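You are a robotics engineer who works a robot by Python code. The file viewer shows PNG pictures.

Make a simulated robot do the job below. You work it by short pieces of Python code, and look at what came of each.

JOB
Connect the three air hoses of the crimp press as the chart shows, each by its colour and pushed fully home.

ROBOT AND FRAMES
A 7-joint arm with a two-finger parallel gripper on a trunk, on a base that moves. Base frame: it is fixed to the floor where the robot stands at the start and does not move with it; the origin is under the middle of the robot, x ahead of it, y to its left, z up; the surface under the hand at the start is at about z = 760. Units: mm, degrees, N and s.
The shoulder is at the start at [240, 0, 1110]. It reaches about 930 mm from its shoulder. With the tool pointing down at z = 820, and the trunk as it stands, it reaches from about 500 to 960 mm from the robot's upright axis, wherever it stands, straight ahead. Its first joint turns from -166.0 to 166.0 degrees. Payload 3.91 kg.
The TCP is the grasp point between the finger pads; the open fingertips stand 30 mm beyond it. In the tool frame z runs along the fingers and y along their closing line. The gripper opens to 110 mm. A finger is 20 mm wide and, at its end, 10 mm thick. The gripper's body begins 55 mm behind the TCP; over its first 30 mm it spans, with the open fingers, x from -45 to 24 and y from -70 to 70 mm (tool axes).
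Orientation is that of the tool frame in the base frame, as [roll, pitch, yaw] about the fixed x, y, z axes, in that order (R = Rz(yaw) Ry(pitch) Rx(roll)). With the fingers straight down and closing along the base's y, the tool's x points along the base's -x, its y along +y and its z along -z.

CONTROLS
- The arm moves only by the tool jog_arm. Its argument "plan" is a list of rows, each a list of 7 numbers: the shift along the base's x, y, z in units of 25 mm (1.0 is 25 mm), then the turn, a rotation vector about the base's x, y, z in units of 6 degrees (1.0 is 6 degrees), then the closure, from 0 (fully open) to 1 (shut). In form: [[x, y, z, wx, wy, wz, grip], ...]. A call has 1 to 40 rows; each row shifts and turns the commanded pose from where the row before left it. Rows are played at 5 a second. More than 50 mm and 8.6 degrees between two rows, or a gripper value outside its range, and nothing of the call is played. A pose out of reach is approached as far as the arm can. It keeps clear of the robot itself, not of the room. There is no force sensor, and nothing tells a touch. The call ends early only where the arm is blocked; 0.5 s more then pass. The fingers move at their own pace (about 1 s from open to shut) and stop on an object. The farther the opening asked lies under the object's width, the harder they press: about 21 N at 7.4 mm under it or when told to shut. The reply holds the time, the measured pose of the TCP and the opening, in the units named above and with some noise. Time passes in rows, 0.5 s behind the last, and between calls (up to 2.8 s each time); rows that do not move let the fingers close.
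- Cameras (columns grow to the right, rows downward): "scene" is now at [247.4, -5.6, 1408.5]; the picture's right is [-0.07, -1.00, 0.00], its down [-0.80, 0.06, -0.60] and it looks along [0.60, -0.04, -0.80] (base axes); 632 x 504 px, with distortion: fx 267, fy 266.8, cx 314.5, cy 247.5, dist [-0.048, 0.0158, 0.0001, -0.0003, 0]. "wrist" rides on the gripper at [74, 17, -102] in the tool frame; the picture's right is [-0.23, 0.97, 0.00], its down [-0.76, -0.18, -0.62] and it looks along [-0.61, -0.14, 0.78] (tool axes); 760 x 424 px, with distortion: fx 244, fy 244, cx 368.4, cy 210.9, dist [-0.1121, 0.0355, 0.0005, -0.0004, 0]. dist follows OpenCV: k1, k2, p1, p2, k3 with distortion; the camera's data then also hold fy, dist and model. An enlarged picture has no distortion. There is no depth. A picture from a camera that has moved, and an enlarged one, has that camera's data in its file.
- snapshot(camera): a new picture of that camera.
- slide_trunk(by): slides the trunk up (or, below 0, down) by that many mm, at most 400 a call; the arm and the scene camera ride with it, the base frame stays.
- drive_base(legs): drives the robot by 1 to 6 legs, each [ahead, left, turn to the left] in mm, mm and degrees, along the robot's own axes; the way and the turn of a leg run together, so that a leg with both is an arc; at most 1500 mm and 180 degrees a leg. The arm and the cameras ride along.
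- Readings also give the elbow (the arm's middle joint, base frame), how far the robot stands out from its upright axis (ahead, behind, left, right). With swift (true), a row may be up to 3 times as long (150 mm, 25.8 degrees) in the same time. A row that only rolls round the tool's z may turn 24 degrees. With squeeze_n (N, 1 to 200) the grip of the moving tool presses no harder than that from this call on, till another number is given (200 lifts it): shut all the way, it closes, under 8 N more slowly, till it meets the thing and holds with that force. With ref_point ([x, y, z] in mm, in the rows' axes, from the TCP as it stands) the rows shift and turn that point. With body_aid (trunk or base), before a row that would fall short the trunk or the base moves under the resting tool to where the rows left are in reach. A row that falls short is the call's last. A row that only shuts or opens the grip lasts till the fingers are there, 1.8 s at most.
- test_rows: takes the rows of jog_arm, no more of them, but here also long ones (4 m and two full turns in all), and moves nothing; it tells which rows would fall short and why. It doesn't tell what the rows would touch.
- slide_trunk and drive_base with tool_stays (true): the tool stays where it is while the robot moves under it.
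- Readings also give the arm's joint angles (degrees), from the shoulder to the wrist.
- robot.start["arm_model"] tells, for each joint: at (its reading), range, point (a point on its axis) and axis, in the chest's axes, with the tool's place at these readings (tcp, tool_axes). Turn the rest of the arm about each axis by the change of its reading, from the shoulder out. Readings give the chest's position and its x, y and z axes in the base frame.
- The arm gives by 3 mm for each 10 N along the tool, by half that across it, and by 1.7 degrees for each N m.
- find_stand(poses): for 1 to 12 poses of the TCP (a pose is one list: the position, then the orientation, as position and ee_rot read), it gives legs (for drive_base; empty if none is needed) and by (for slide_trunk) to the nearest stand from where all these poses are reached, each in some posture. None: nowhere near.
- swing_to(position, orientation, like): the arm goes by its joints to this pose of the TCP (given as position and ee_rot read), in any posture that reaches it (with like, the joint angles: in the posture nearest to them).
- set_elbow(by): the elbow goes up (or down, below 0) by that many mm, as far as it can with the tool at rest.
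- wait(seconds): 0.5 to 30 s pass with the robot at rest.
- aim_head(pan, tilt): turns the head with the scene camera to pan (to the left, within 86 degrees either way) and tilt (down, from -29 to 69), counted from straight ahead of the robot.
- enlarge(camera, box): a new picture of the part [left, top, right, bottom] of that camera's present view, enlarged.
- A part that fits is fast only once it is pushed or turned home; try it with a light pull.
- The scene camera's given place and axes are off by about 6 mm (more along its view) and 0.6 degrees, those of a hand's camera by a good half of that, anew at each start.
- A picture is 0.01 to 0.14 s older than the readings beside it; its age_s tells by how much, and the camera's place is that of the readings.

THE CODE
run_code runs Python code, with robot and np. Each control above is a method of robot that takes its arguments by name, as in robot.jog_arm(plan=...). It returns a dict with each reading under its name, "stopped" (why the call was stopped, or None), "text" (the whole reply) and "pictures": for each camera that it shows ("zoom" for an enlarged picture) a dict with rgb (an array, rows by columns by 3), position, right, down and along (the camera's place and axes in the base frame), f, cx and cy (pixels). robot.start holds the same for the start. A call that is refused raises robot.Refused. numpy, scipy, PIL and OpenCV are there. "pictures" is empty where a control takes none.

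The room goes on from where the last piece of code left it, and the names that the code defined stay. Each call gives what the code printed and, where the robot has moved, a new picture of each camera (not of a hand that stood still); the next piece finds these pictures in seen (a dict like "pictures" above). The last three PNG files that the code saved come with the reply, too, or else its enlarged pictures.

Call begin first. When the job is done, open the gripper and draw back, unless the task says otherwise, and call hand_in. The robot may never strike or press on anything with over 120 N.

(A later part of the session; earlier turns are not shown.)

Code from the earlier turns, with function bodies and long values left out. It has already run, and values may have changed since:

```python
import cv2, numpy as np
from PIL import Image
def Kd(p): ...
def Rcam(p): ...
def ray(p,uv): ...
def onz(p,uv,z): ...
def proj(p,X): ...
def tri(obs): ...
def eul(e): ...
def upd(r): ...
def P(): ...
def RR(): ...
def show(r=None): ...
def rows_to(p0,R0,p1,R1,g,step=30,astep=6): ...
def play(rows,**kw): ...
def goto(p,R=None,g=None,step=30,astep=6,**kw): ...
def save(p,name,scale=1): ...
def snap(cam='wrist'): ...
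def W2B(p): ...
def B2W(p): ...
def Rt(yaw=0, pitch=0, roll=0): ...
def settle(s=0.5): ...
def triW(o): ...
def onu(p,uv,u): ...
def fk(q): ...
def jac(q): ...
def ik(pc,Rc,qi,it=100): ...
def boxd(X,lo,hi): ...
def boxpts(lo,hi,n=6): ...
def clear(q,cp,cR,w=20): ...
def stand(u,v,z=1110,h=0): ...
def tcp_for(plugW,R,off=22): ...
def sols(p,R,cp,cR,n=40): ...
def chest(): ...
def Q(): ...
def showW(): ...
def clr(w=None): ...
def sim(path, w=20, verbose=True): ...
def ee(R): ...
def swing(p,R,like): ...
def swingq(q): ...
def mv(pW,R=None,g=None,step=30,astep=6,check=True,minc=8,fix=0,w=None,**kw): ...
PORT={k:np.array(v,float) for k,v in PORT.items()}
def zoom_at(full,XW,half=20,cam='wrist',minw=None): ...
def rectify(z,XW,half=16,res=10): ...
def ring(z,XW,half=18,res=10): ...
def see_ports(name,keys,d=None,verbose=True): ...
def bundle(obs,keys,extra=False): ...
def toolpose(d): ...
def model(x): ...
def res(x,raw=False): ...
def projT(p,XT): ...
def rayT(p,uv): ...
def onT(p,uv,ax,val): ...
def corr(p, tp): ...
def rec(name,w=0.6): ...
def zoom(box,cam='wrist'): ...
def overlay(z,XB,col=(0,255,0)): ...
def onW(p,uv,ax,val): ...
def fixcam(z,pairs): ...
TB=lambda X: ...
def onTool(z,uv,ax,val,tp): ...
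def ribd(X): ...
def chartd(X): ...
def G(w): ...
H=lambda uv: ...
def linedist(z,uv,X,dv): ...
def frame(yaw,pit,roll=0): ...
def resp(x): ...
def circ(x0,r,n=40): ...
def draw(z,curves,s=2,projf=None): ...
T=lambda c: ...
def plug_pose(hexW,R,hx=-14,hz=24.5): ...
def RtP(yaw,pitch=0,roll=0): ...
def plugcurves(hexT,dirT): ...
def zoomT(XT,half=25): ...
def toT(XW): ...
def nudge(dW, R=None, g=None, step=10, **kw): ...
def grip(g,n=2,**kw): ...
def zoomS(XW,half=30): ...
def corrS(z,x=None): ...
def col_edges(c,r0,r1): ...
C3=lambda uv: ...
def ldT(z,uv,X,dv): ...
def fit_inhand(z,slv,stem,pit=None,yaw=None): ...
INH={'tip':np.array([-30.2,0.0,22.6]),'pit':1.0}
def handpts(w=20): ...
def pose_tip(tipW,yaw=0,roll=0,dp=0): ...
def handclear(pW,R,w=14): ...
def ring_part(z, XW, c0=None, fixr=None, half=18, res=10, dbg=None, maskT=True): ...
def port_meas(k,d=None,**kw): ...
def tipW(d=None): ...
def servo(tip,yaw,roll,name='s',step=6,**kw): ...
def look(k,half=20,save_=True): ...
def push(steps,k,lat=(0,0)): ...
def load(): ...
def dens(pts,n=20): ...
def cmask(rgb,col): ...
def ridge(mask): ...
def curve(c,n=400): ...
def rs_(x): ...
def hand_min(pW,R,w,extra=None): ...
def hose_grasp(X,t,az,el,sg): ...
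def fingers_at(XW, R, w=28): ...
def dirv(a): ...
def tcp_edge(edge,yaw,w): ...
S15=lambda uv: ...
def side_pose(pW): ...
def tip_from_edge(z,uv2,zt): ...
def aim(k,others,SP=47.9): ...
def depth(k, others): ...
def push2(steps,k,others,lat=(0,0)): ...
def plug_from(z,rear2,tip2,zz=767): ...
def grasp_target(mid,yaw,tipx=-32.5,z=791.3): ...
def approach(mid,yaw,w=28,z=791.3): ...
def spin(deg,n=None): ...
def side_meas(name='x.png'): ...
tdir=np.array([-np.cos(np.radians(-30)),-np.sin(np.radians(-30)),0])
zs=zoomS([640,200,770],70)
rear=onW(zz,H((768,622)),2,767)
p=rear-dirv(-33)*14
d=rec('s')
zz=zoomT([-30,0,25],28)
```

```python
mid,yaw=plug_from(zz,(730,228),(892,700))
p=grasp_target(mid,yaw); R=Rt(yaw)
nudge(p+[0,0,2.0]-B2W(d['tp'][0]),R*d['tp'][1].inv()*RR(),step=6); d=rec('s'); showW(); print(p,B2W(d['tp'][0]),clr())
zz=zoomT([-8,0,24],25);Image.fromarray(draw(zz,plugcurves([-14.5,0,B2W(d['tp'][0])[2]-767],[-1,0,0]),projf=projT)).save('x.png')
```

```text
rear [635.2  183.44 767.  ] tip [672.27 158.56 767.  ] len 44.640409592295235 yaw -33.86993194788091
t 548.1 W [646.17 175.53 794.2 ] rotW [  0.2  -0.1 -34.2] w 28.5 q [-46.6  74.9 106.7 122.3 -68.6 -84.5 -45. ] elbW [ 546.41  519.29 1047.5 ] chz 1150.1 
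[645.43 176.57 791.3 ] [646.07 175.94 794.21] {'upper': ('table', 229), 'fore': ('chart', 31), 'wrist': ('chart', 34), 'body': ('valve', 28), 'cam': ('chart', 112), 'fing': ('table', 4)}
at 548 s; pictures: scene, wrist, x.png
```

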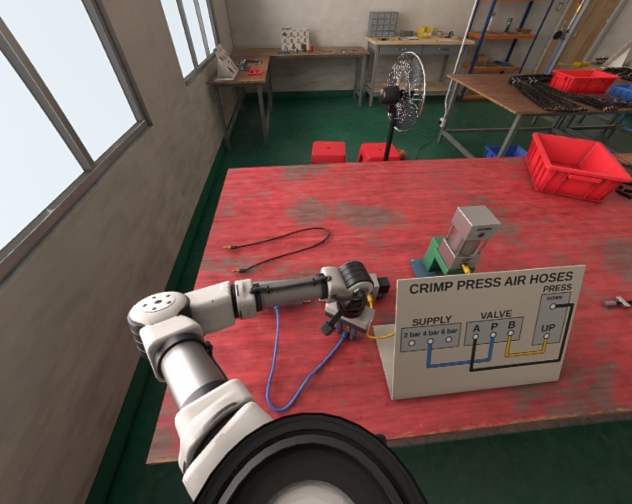

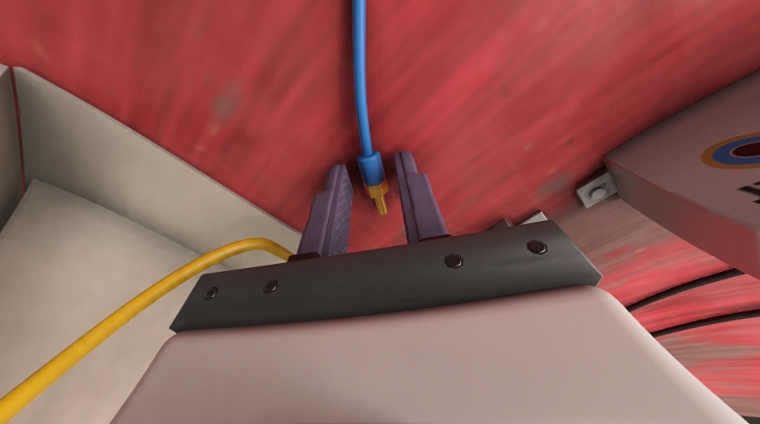

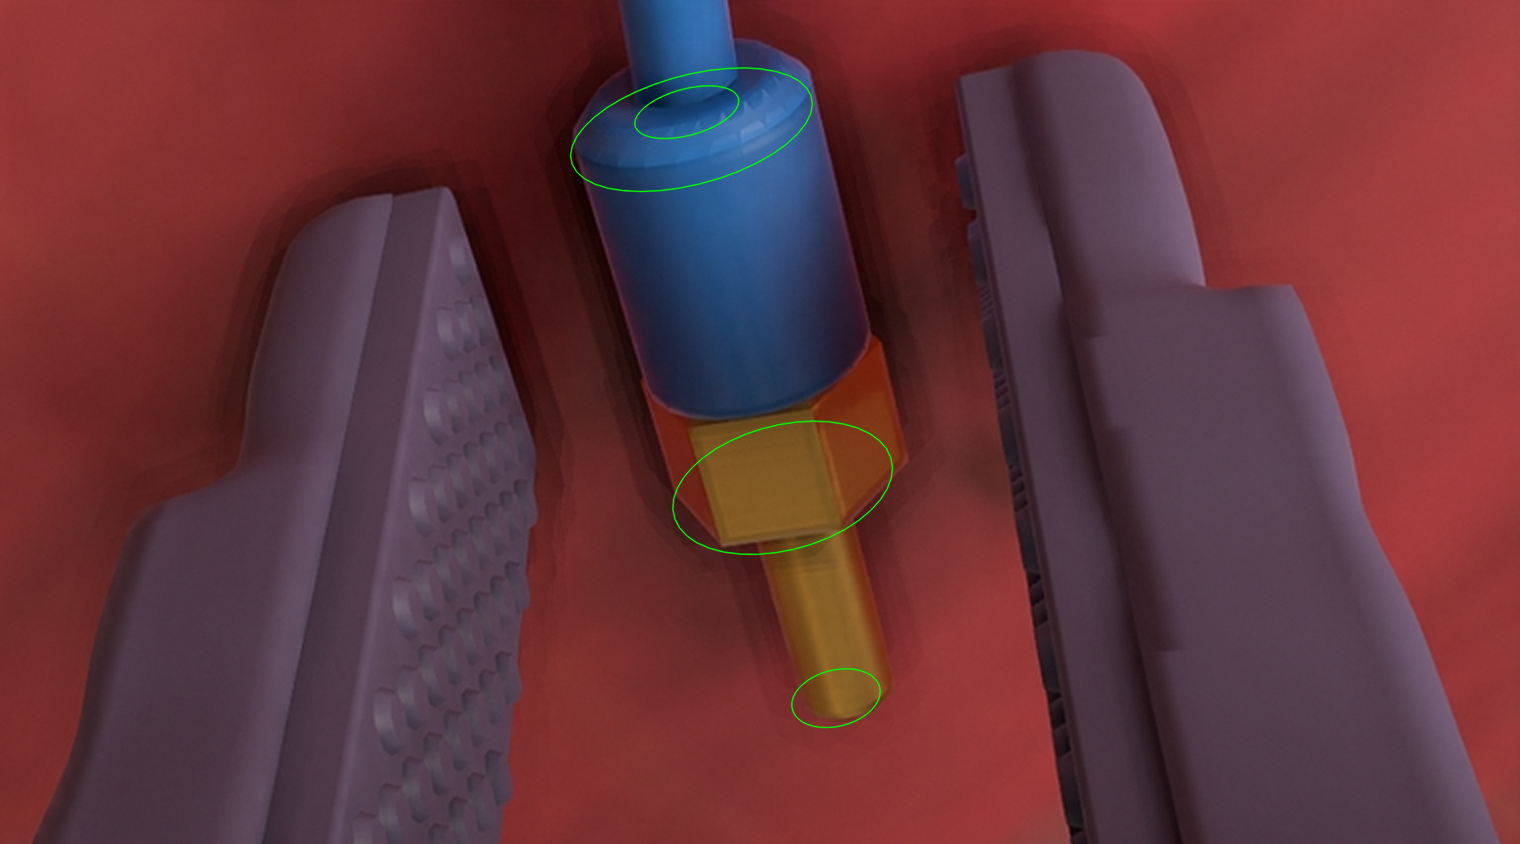

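```python
nudge(list(-dirv(yaw)[:2]*0.6)+[-2.6],step=2); d=rec('s'); print(B2W(d['tp'][0]))
grip(1.0,4,squeeze_n=200); showW()
nudge([0,0,40],step=8); d=rec('s'); showW()
zg=zoomT([-8,0,24],25); save(zg,'x.png',2)
for pW in [[640,240,850],[620,260,850],[640,220,840]]:
    y_,r_=side_pose(pW); print(pW,y_,r_,sim([(W2B(pW),Rt(y_,0,r_))],14,False))
```

```text
[645.97 176.07 790.76]
t 550.9 W [646.27 176.2  791.  ] rotW [  0.2  -0.1 -34.2] w 13.8 q [-46.5  74.7 107.1 122.  -68.2 -84.3 -44.9] elbW [ 545.65  522.31 1045.8 ] chz 1150.1 
t 552.9 W [646.65 176.   831.5 ] rotW [  0.2  -0.1 -34.2] w 13.8 q [-46.7  77.4 102.5 124.6 -72.9 -87.1 -45.8] elbW [ 551.35  522.56 1066.1 ] chz 1151.4 
[640, 240, 850] 56.446044258844466 21.07651748997984 (True, {'upper': ('table', 231), 'fore': ('chart', 28), 'wrist': ('chart', 30), 'body': ('chart', 29), 'cam': ('chart', 35), 'fing': ('table', 42)}, array([ -47.69,   74.15,   97.41,  116.06,  -85.34, -107.4 , -128.  ]))
[620, 260, 850] 58.03404816420332 22.86103880945269 (True, {'upper': ('table', 232), 'fore': ('chart', 28), 'wrist': ('chart', 30), 'body': ('chart', 30), 'cam': ('chart', 49), 'fing': ('table', 42)}, array([ -51.58,   74.48,   98.98,  119.26,  -86.42, -108.01, -129.43]))
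[640, 220, 840] 53.02302325930482 21.257921639005115 (True, {'upper': ('table', 224), 'fore': ('chart', 22), 'wrist': ('chart', 25), 'body': ('chart', 26), 'cam': ('chart', 21), 'fing': ('table', 42)}, array([ -44.2 ,   73.05,   97.98,  114.75,  -83.89, -107.37, -126.9 ]))
at 553 s; pictures: scene, wrist, x.png
```

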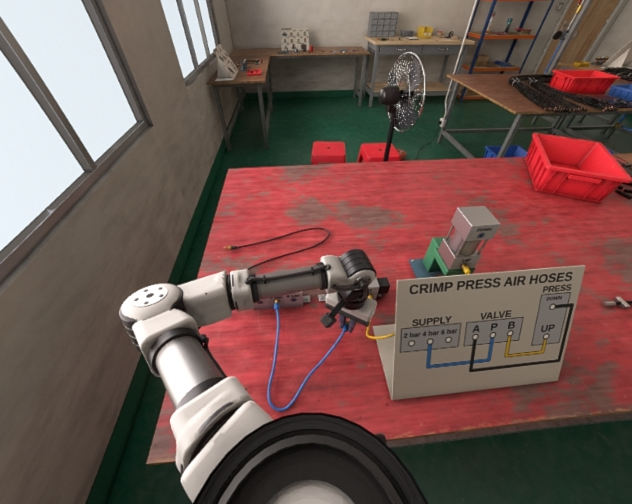

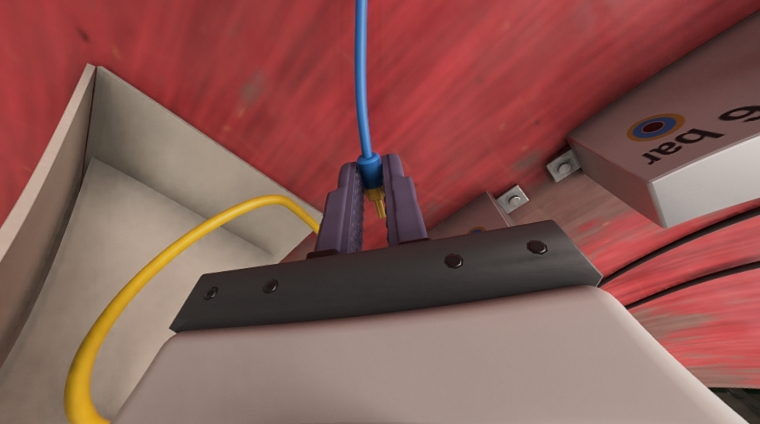

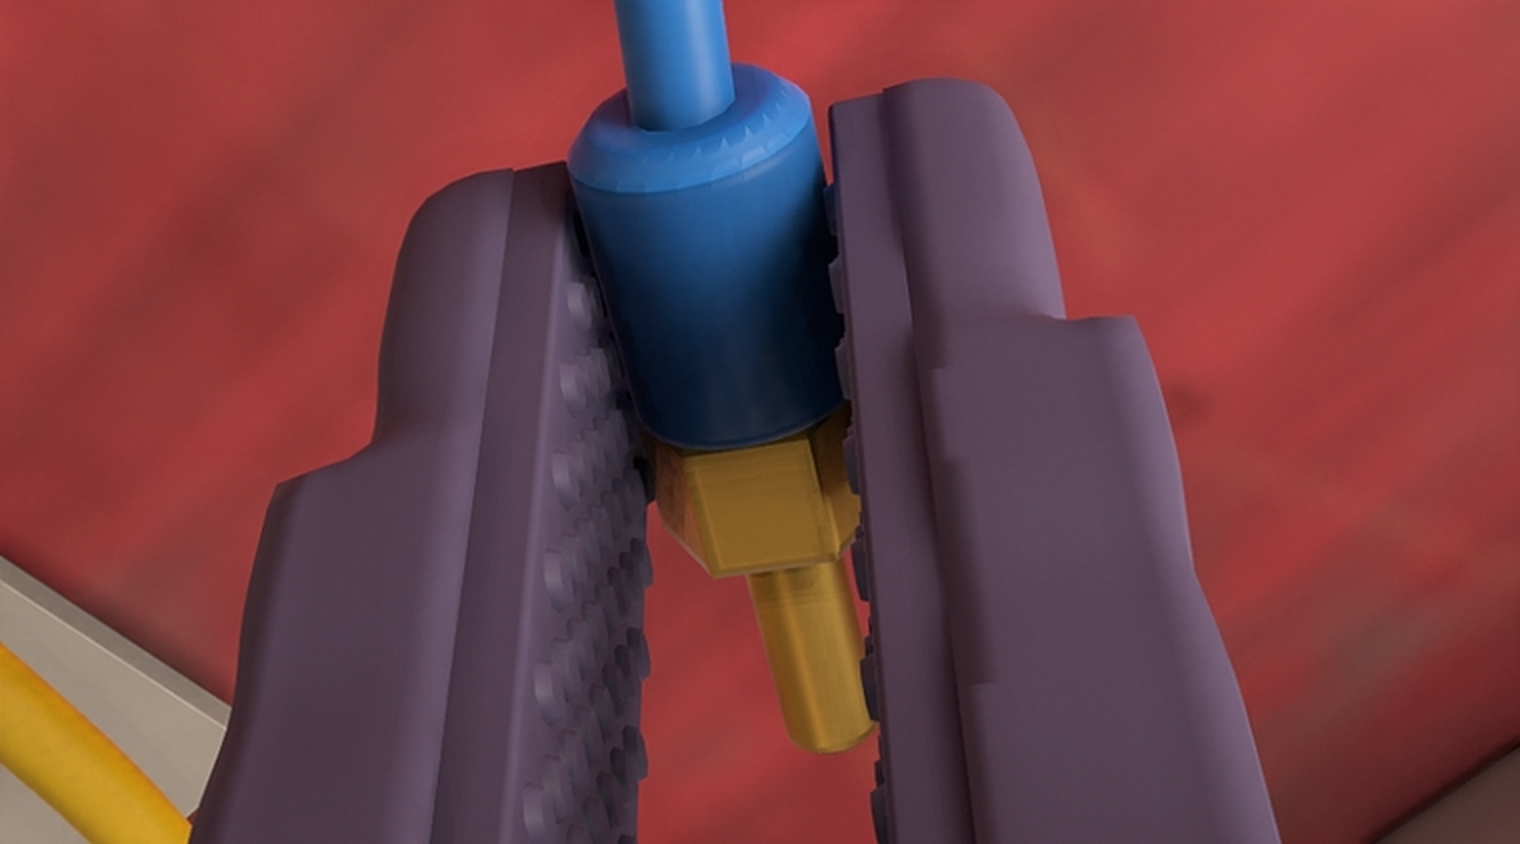

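```python
pW=[645,240,850]; y_,r_=side_pose(pW)
mv(pW,Rt(y_,0,r_),step=12,astep=5); d=rec('s',0.8); showW()
im=side_meas('x.png'); zg=zoomT([-8,0,24],25); save(zg,'y.png',2)
```

```text
t 558.0 W [643.98 239.95 850.2 ] rotW [-0.11 20.5  56.94] w 13.9 q [ -46.5   81.3  102.1  115.6  -89.4  -99.4 -128.2] elbW [ 555.99  527.09 1093.6 ] chz 1155.1
at 558 s; pictures: scene, wrist, x.png, y.png
```

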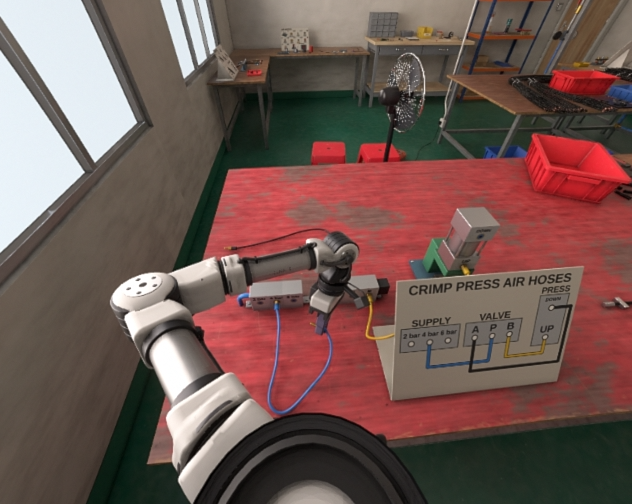

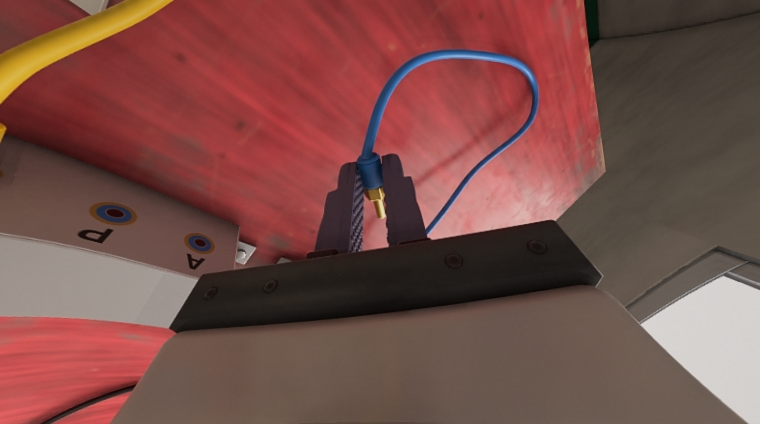

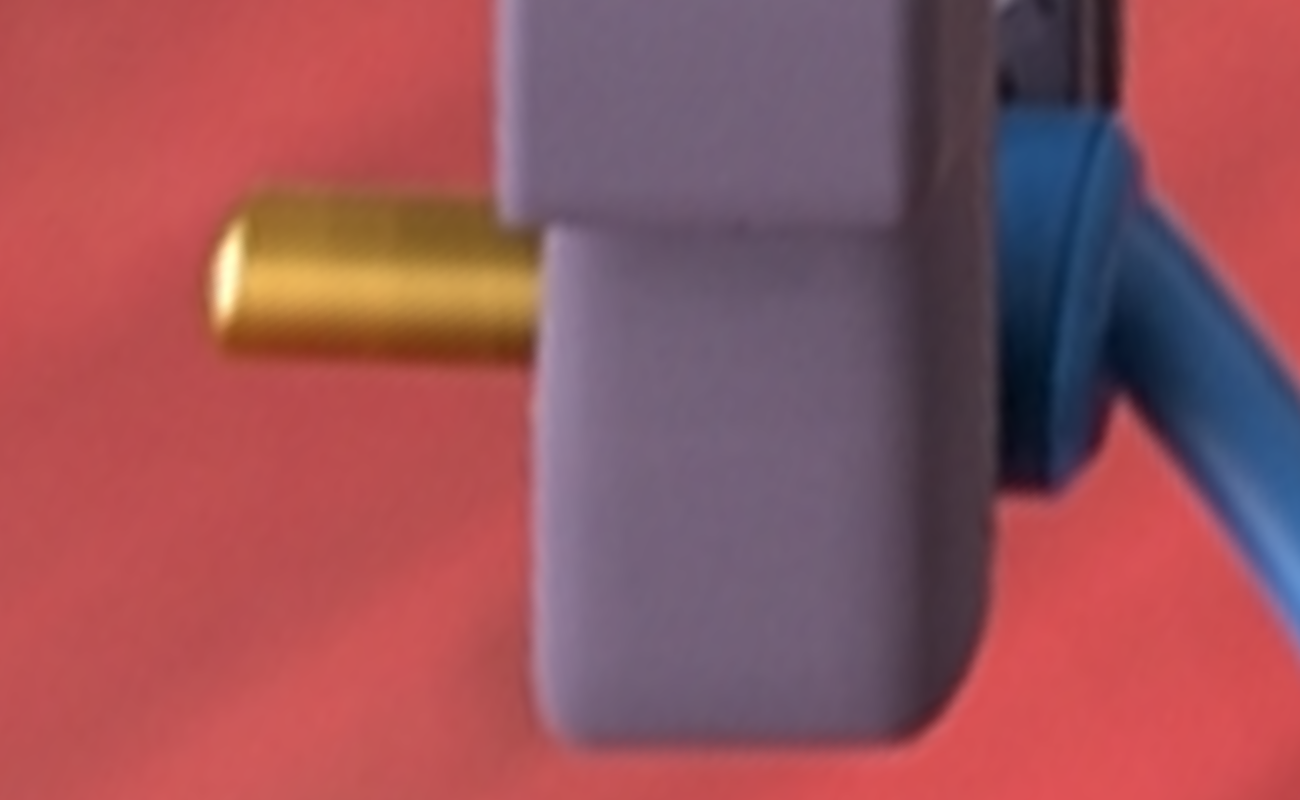

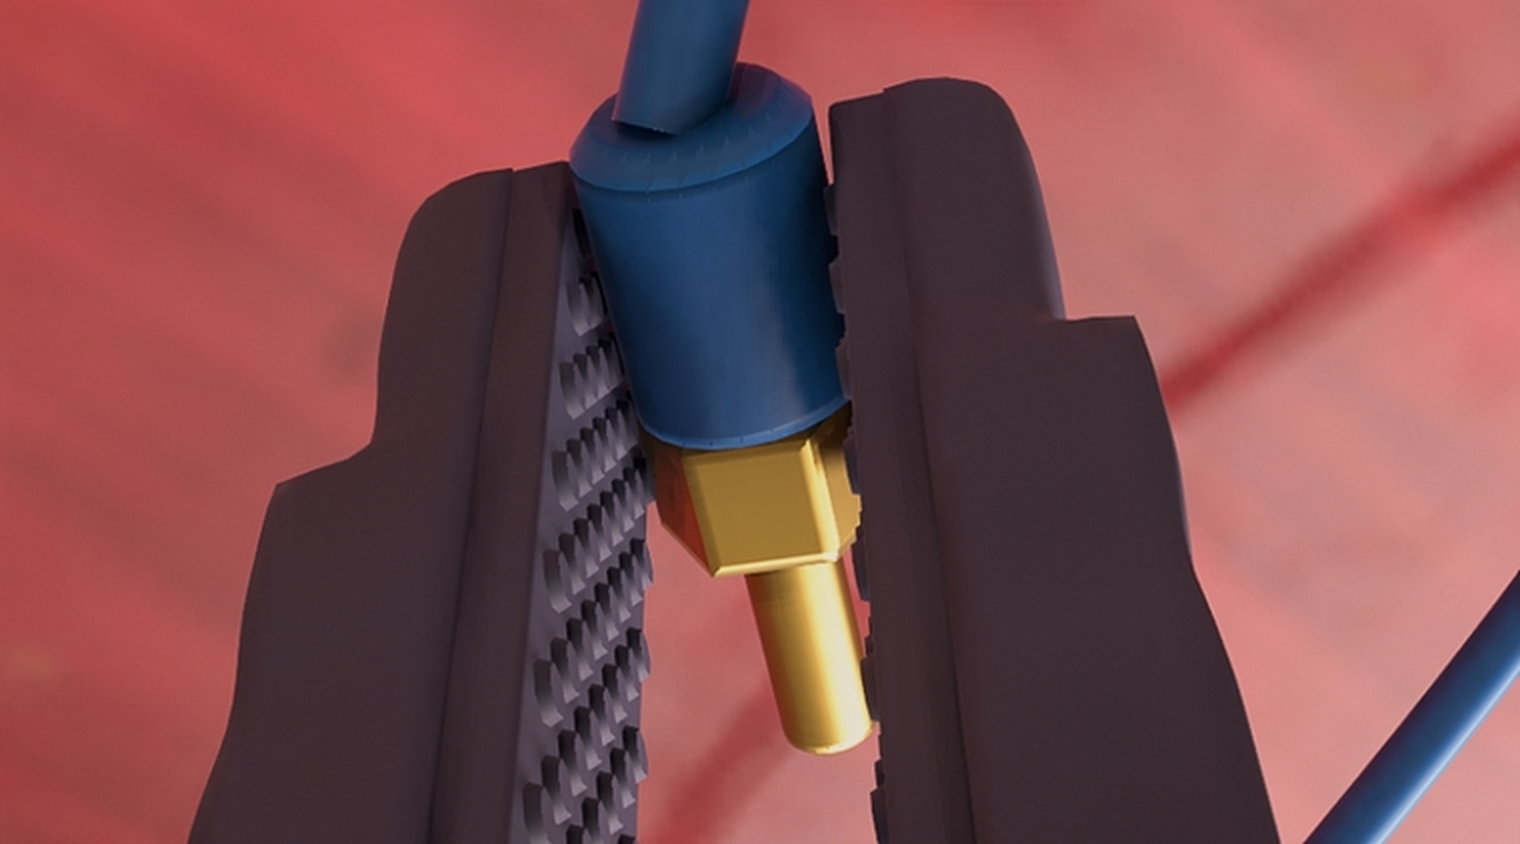

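```python
tip,dy=tip_from_edge(zg,(829,753),22.45); print(tip,dy)
INH['tip']=tip; INH['pit']=1.9
p,R=pose_tip(PORT['P']+[-14,0,0],0,0); print(p,handclear(p,R),handclear(p+[31,0,0],R))
print(sim([(W2B([670,190,845]),Rt(0)),(W2B(p),R),(W2B(p+[31,0,0]),R)],14,False))
mv([670,190,845],Rt(0),step=12,astep=5)
mv(p,R,step=10,minc=3); d=rec('s'); 
d=servo(PORT['P']+[-10,0,0],0,0); showW(); print(clr())
print(aim('P',['A']))
```

```text
[-30.97   0.    22.45] 0.16833249864859567
[701.91 141.36 823.01] {'body': ('valve', 44), 'cam': ('chart', 48), 'fing': ('table', 33), 'plug': ('valve', 14)} {'body': ('valve', 44), 'cam': ('chart', 63), 'fing': ('valve', 3), 'plug': ('valve', 0)}
(True, {'upper': ('supply', 233), 'fore': ('chart', 40), 'wrist': ('chart', 42), 'body': ('valve', 44), 'cam': ('chart', 37), 'fing': ('valve', 3), 'plug': ('valve', 0)}, array([-35.2 ,  78.94, 100.31, 104.45, -78.44, -83.6 , -71.08]))
t 564.5 W [707.41 142.47 823.4 ] rotW [ 2.3   0.4  -0.12] w 13.7 q [-36.8  79.3 101.1 109.5 -78.3 -84.3 -74.4] elbW [ 588.3   478.13 1078.9 ] chz 1152.0 
{'upper': ('supply', 235), 'fore': ('chart', 46), 'wrist': ('chart', 49), 'body': ('valve', 44), 'cam': ('chart', 51), 'fing': ('valve', 29), 'plug': ('valve', 9)}
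ring-tip [ 9.56 -1.39  0.  ] n 70 | by size [ 9.   -1.3   0.67] tip [736.56 142.46 799.53]
    A [746.12 188.97 799.63] r 7.519 n 120 size scale 1.0042
scales [1.0001] => ring-tip [ 9.57 -1.39 -0.01]
[ 9.57 -1.39 -0.01]
at 565 s; pictures: scene, wrist, y.png, x.png
```

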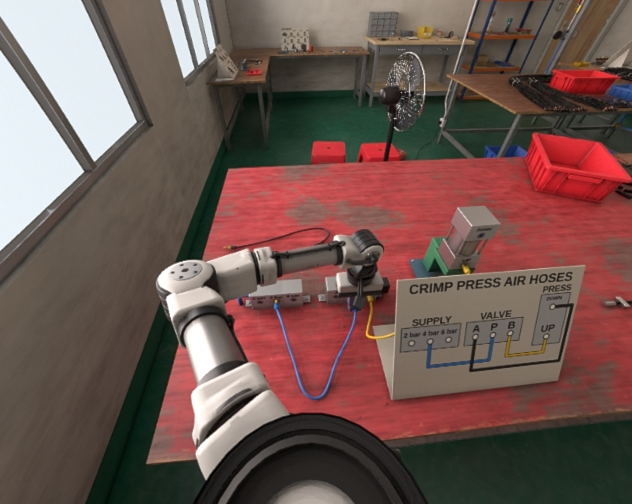

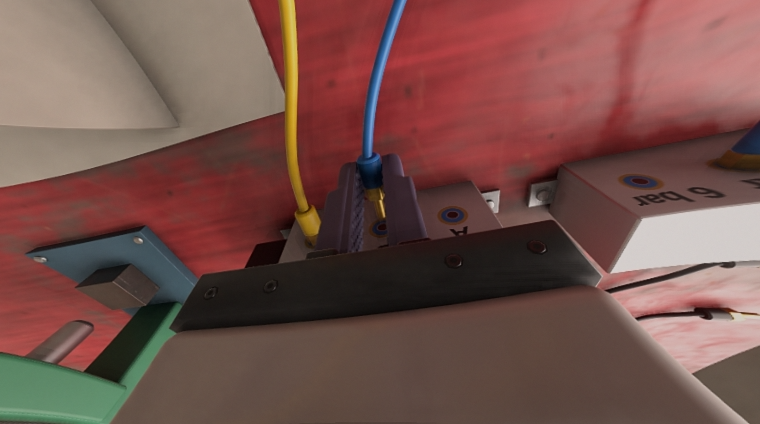

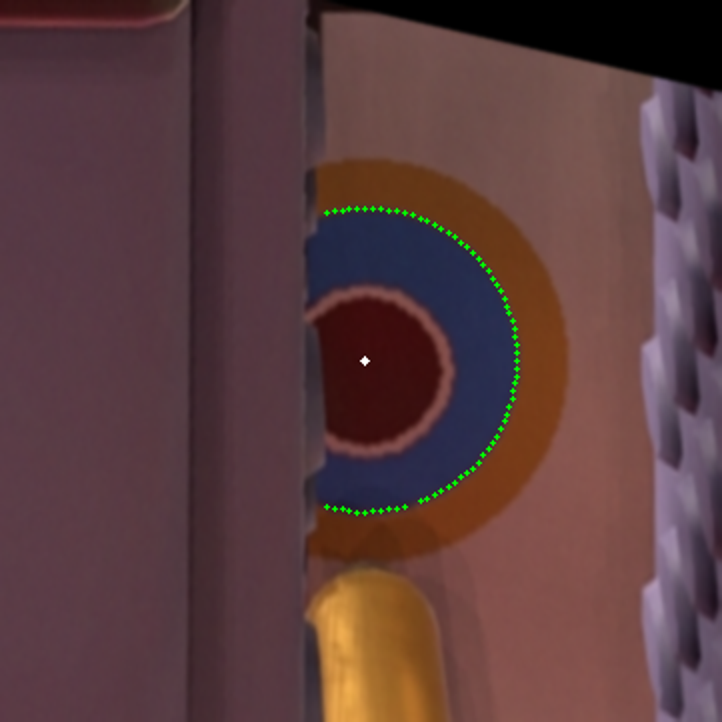

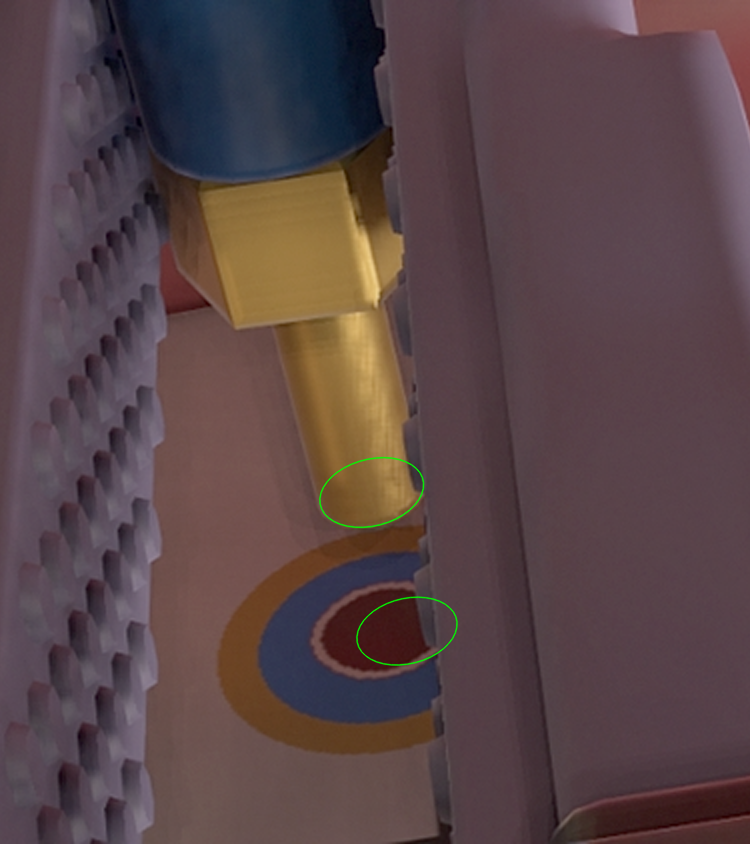

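```python
nudge([7.6,-1.3,0],step=3); d=rec('s'); print(aim('P',['A'])); showW(); print(load()[:2])
```

```text
ring-tip [3.4  0.55 0.84] n 38 | by size [2.17 0.8  2.34] tip [742.72 140.43 798.88]
    A [746.12 188.67 799.92] r 7.481 n 120 size scale 1.0092
scales [1.0045] => ring-tip [3.87 0.49 0.26]
[3.87 0.49 0.26]
t 566.1 W [713.17 140.23 823.4 ] rotW [ 2.3   0.4  -0.12] w 13.7 q [-36.2  79.2 100.8 108.3 -78.4 -84.4 -73.7] elbW [ 592.64  473.12 1079.  ] chz 1152.0 
('tilt', array([0., 0.]))
at 566 s; pictures: scene, wrist, y.png, x.png
```

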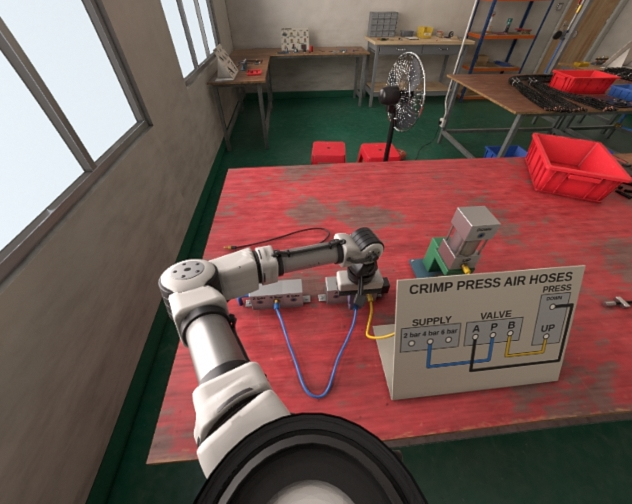

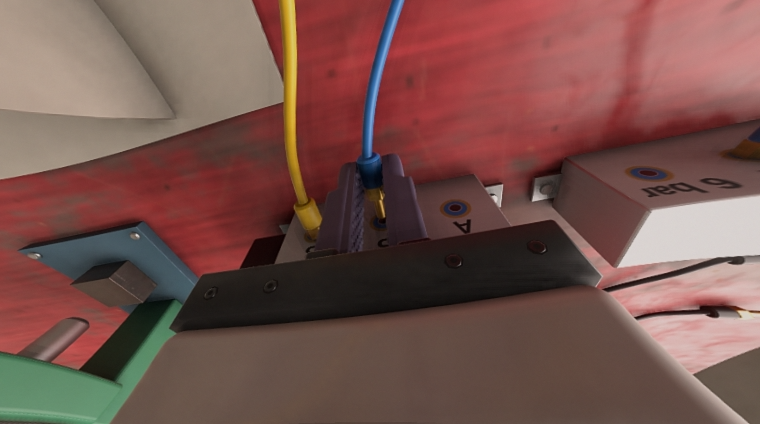

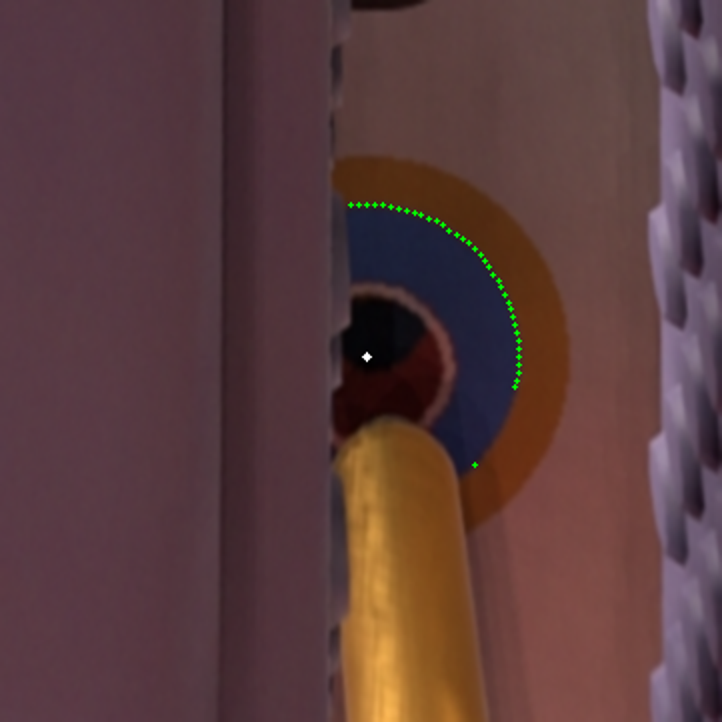

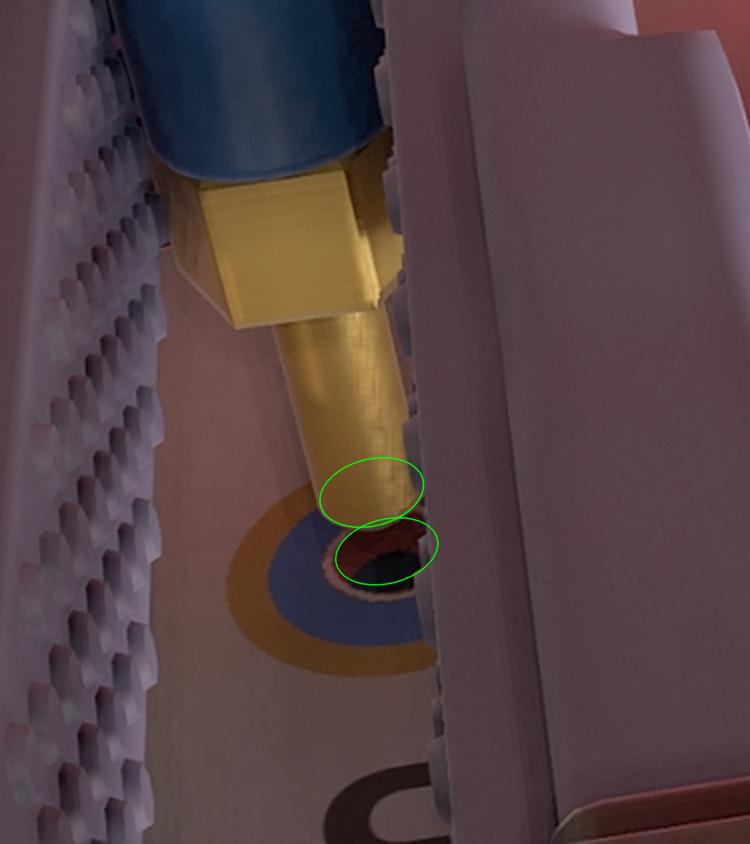

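```python
push2([7],'P',['A'],lat=(0.5,0.2)); showW()
```

```text
7 ('tilt', array([-3.2,  0. ])) depth [-2.49  0.1  -1.57] w 13.7
t 567.8 W [719.97 140.31 824.1 ] rotW [ 2.1  0.1 -0.4] w 13.7 q [-36.   79.2 100.4 107.1 -78.5 -84.2 -72.5] elbW [ 591.7   471.13 1078.9 ] chz 1152.1
at 568 s; pictures: scene, wrist, x.png
```

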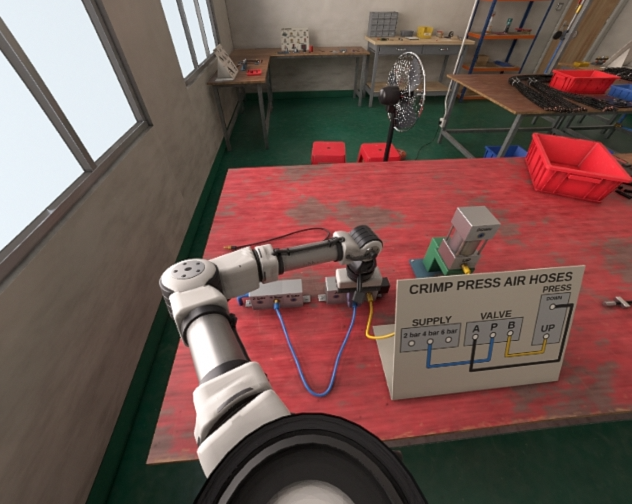

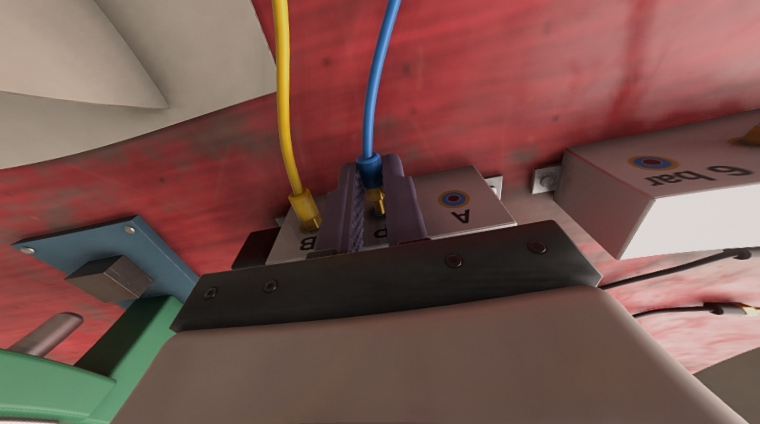

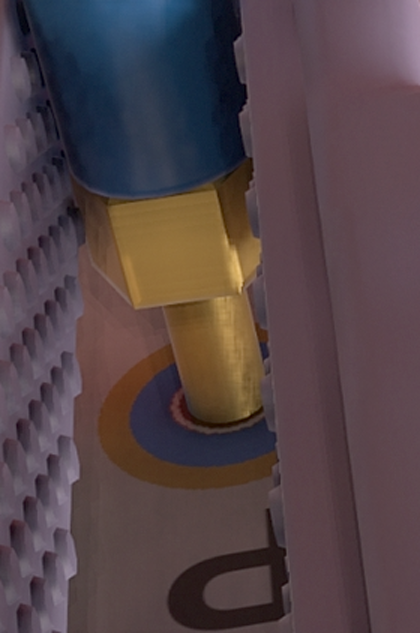

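```python
push2([9,5,4],'P',['A'],lat=(0,0)); showW()
```

```text
9 ('tilt', array([-5.7,  1.3])) depth [-10.24   0.05  -0.94] w 13.7
5 ('tilt', array([-9.8,  1.1])) depth [-12.17   0.15  -0.61] w 13.7
4 ('tilt', array([-7.6,  0.7])) depth [-16.54   0.2   -0.58] w 13.7
t 573.3 W [733.5  142.34 824.7 ] rotW [ 2.9   0.3  -0.62] w 13.7 q [-34.7  79.7 100.  103.7 -80.3 -84.1 -70.1] elbW [ 594.63  463.99 1080.  ] chz 1149.7
at 573 s; pictures: scene, wrist, x.png
```

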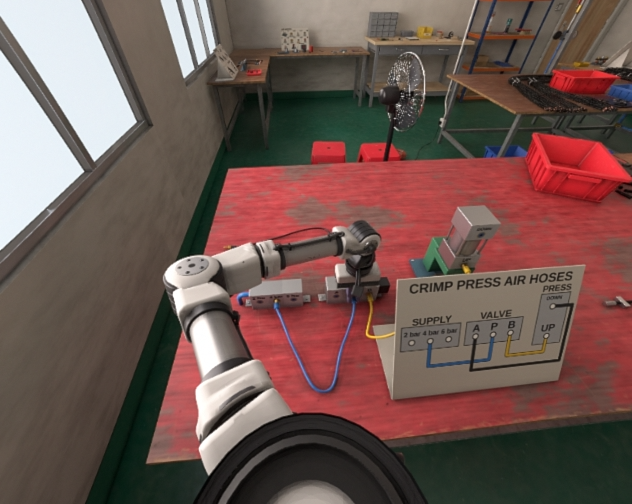

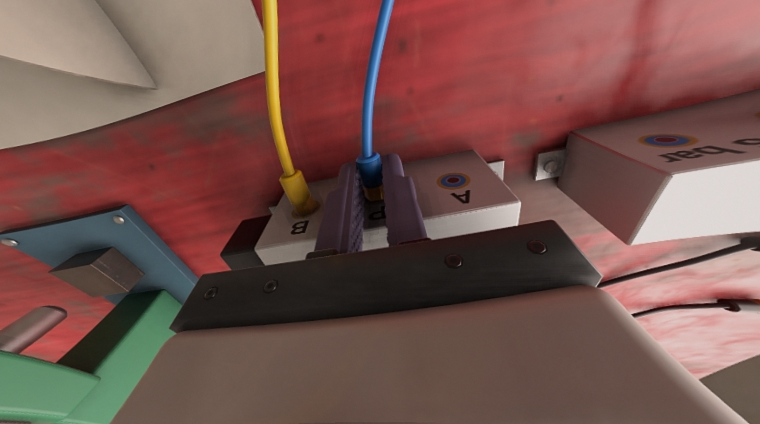

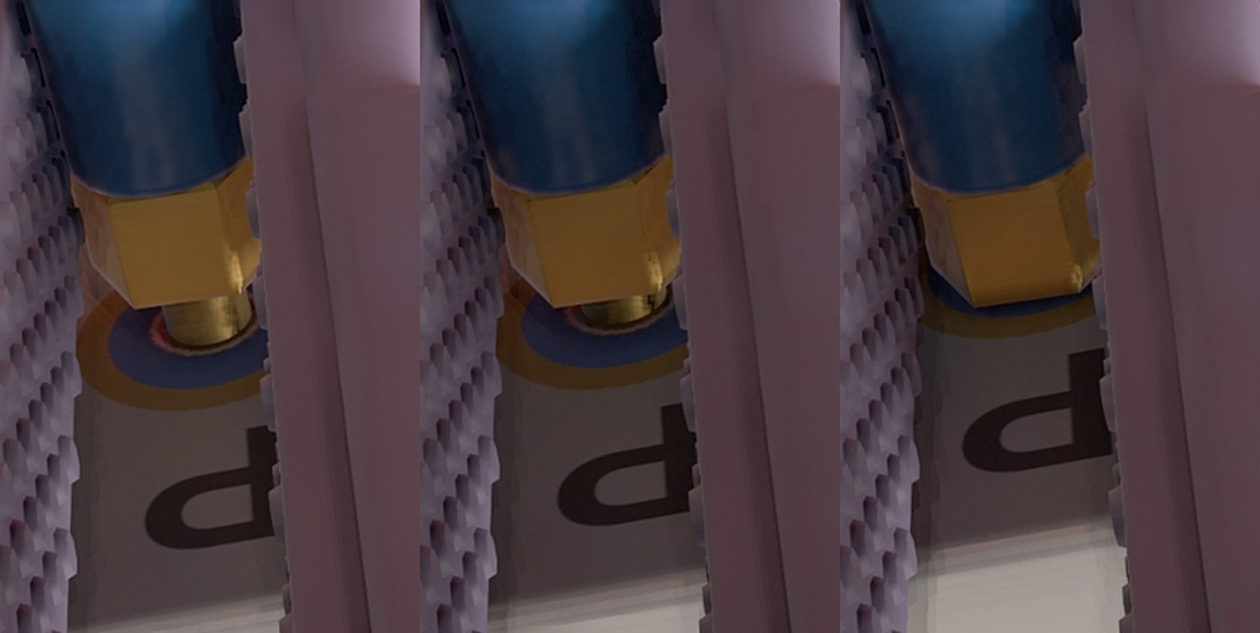

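```python
push2([2,-6,-4],'P',['A'],lat=(0,0)); showW()
```

```text
2 ('tilt', array([-13. ,   1.1])) depth [-16.64   0.26  -0.6 ] w 13.7
-6 ('tilt', array([-1.6, -1.6])) depth [-16.67   0.23  -0.89] w 13.7
-4 ('tilt', array([ 5. , -2.6])) depth [-16.57   0.14  -1.12] w 13.7
t 577.5 W [733.15 142.44 824.6 ] rotW [ 1.8  0.  -0.5] w 13.7 q [-35.3  79.6 100.  105.  -79.  -83.7 -71. ] elbW [ 596.04  468.75 1080.1 ] chz 1150.4
at 578 s; pictures: scene, wrist, x.png
```

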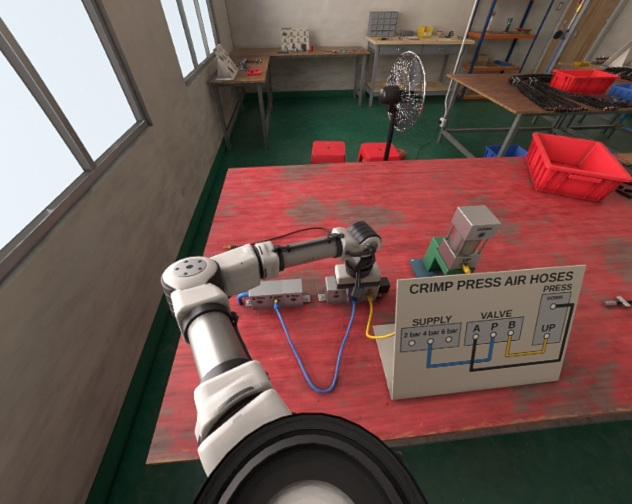

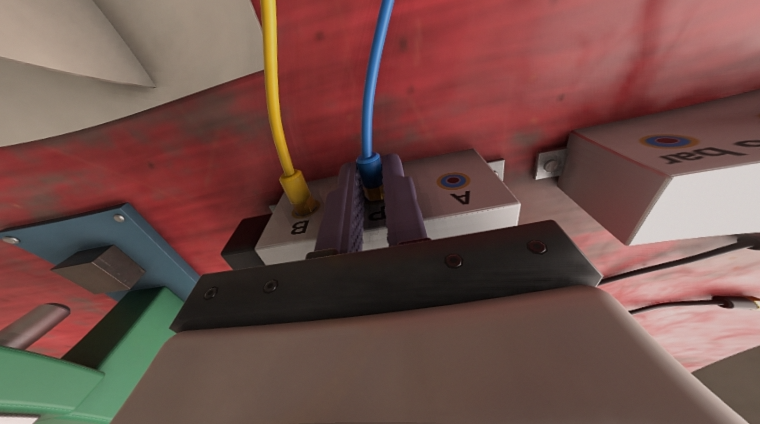

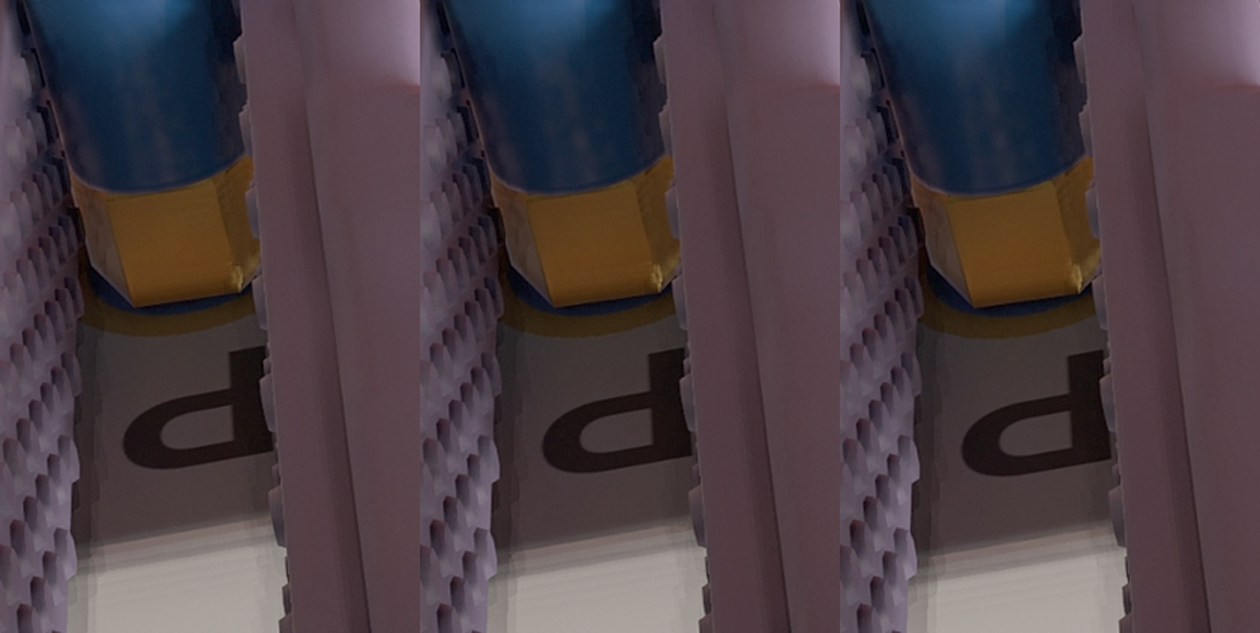

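```python
nudge([3.5,0,0],step=1.5); settle(0.5); print(load()[:2])
grip(G(24),3); INH['tip']=None
nudge([-4,0,0],step=2); nudge([0,0,50],step=10); showW()
mv([720,200,900],Rt(0),w=24); d=rec('s')
zs=zoomS([1000,350,765],260); save(zs,'y.png',2)
zs1=zoomS([746,230,790],130); save(zs1,'x.png',2)
```

```text
('tilt', array([-3.2,  0. ]))
t 582.0 W [730.27 141.93 873.5 ] rotW [ 2.    0.2  -0.31] w 23.8 q [-35.8  82.8  95.5 107.4 -83.4 -87.7 -71.9] elbW [ 596.35  473.68 1103.8 ] chz 1150.3
at 584 s; pictures: scene, wrist, y.png, x.png
```

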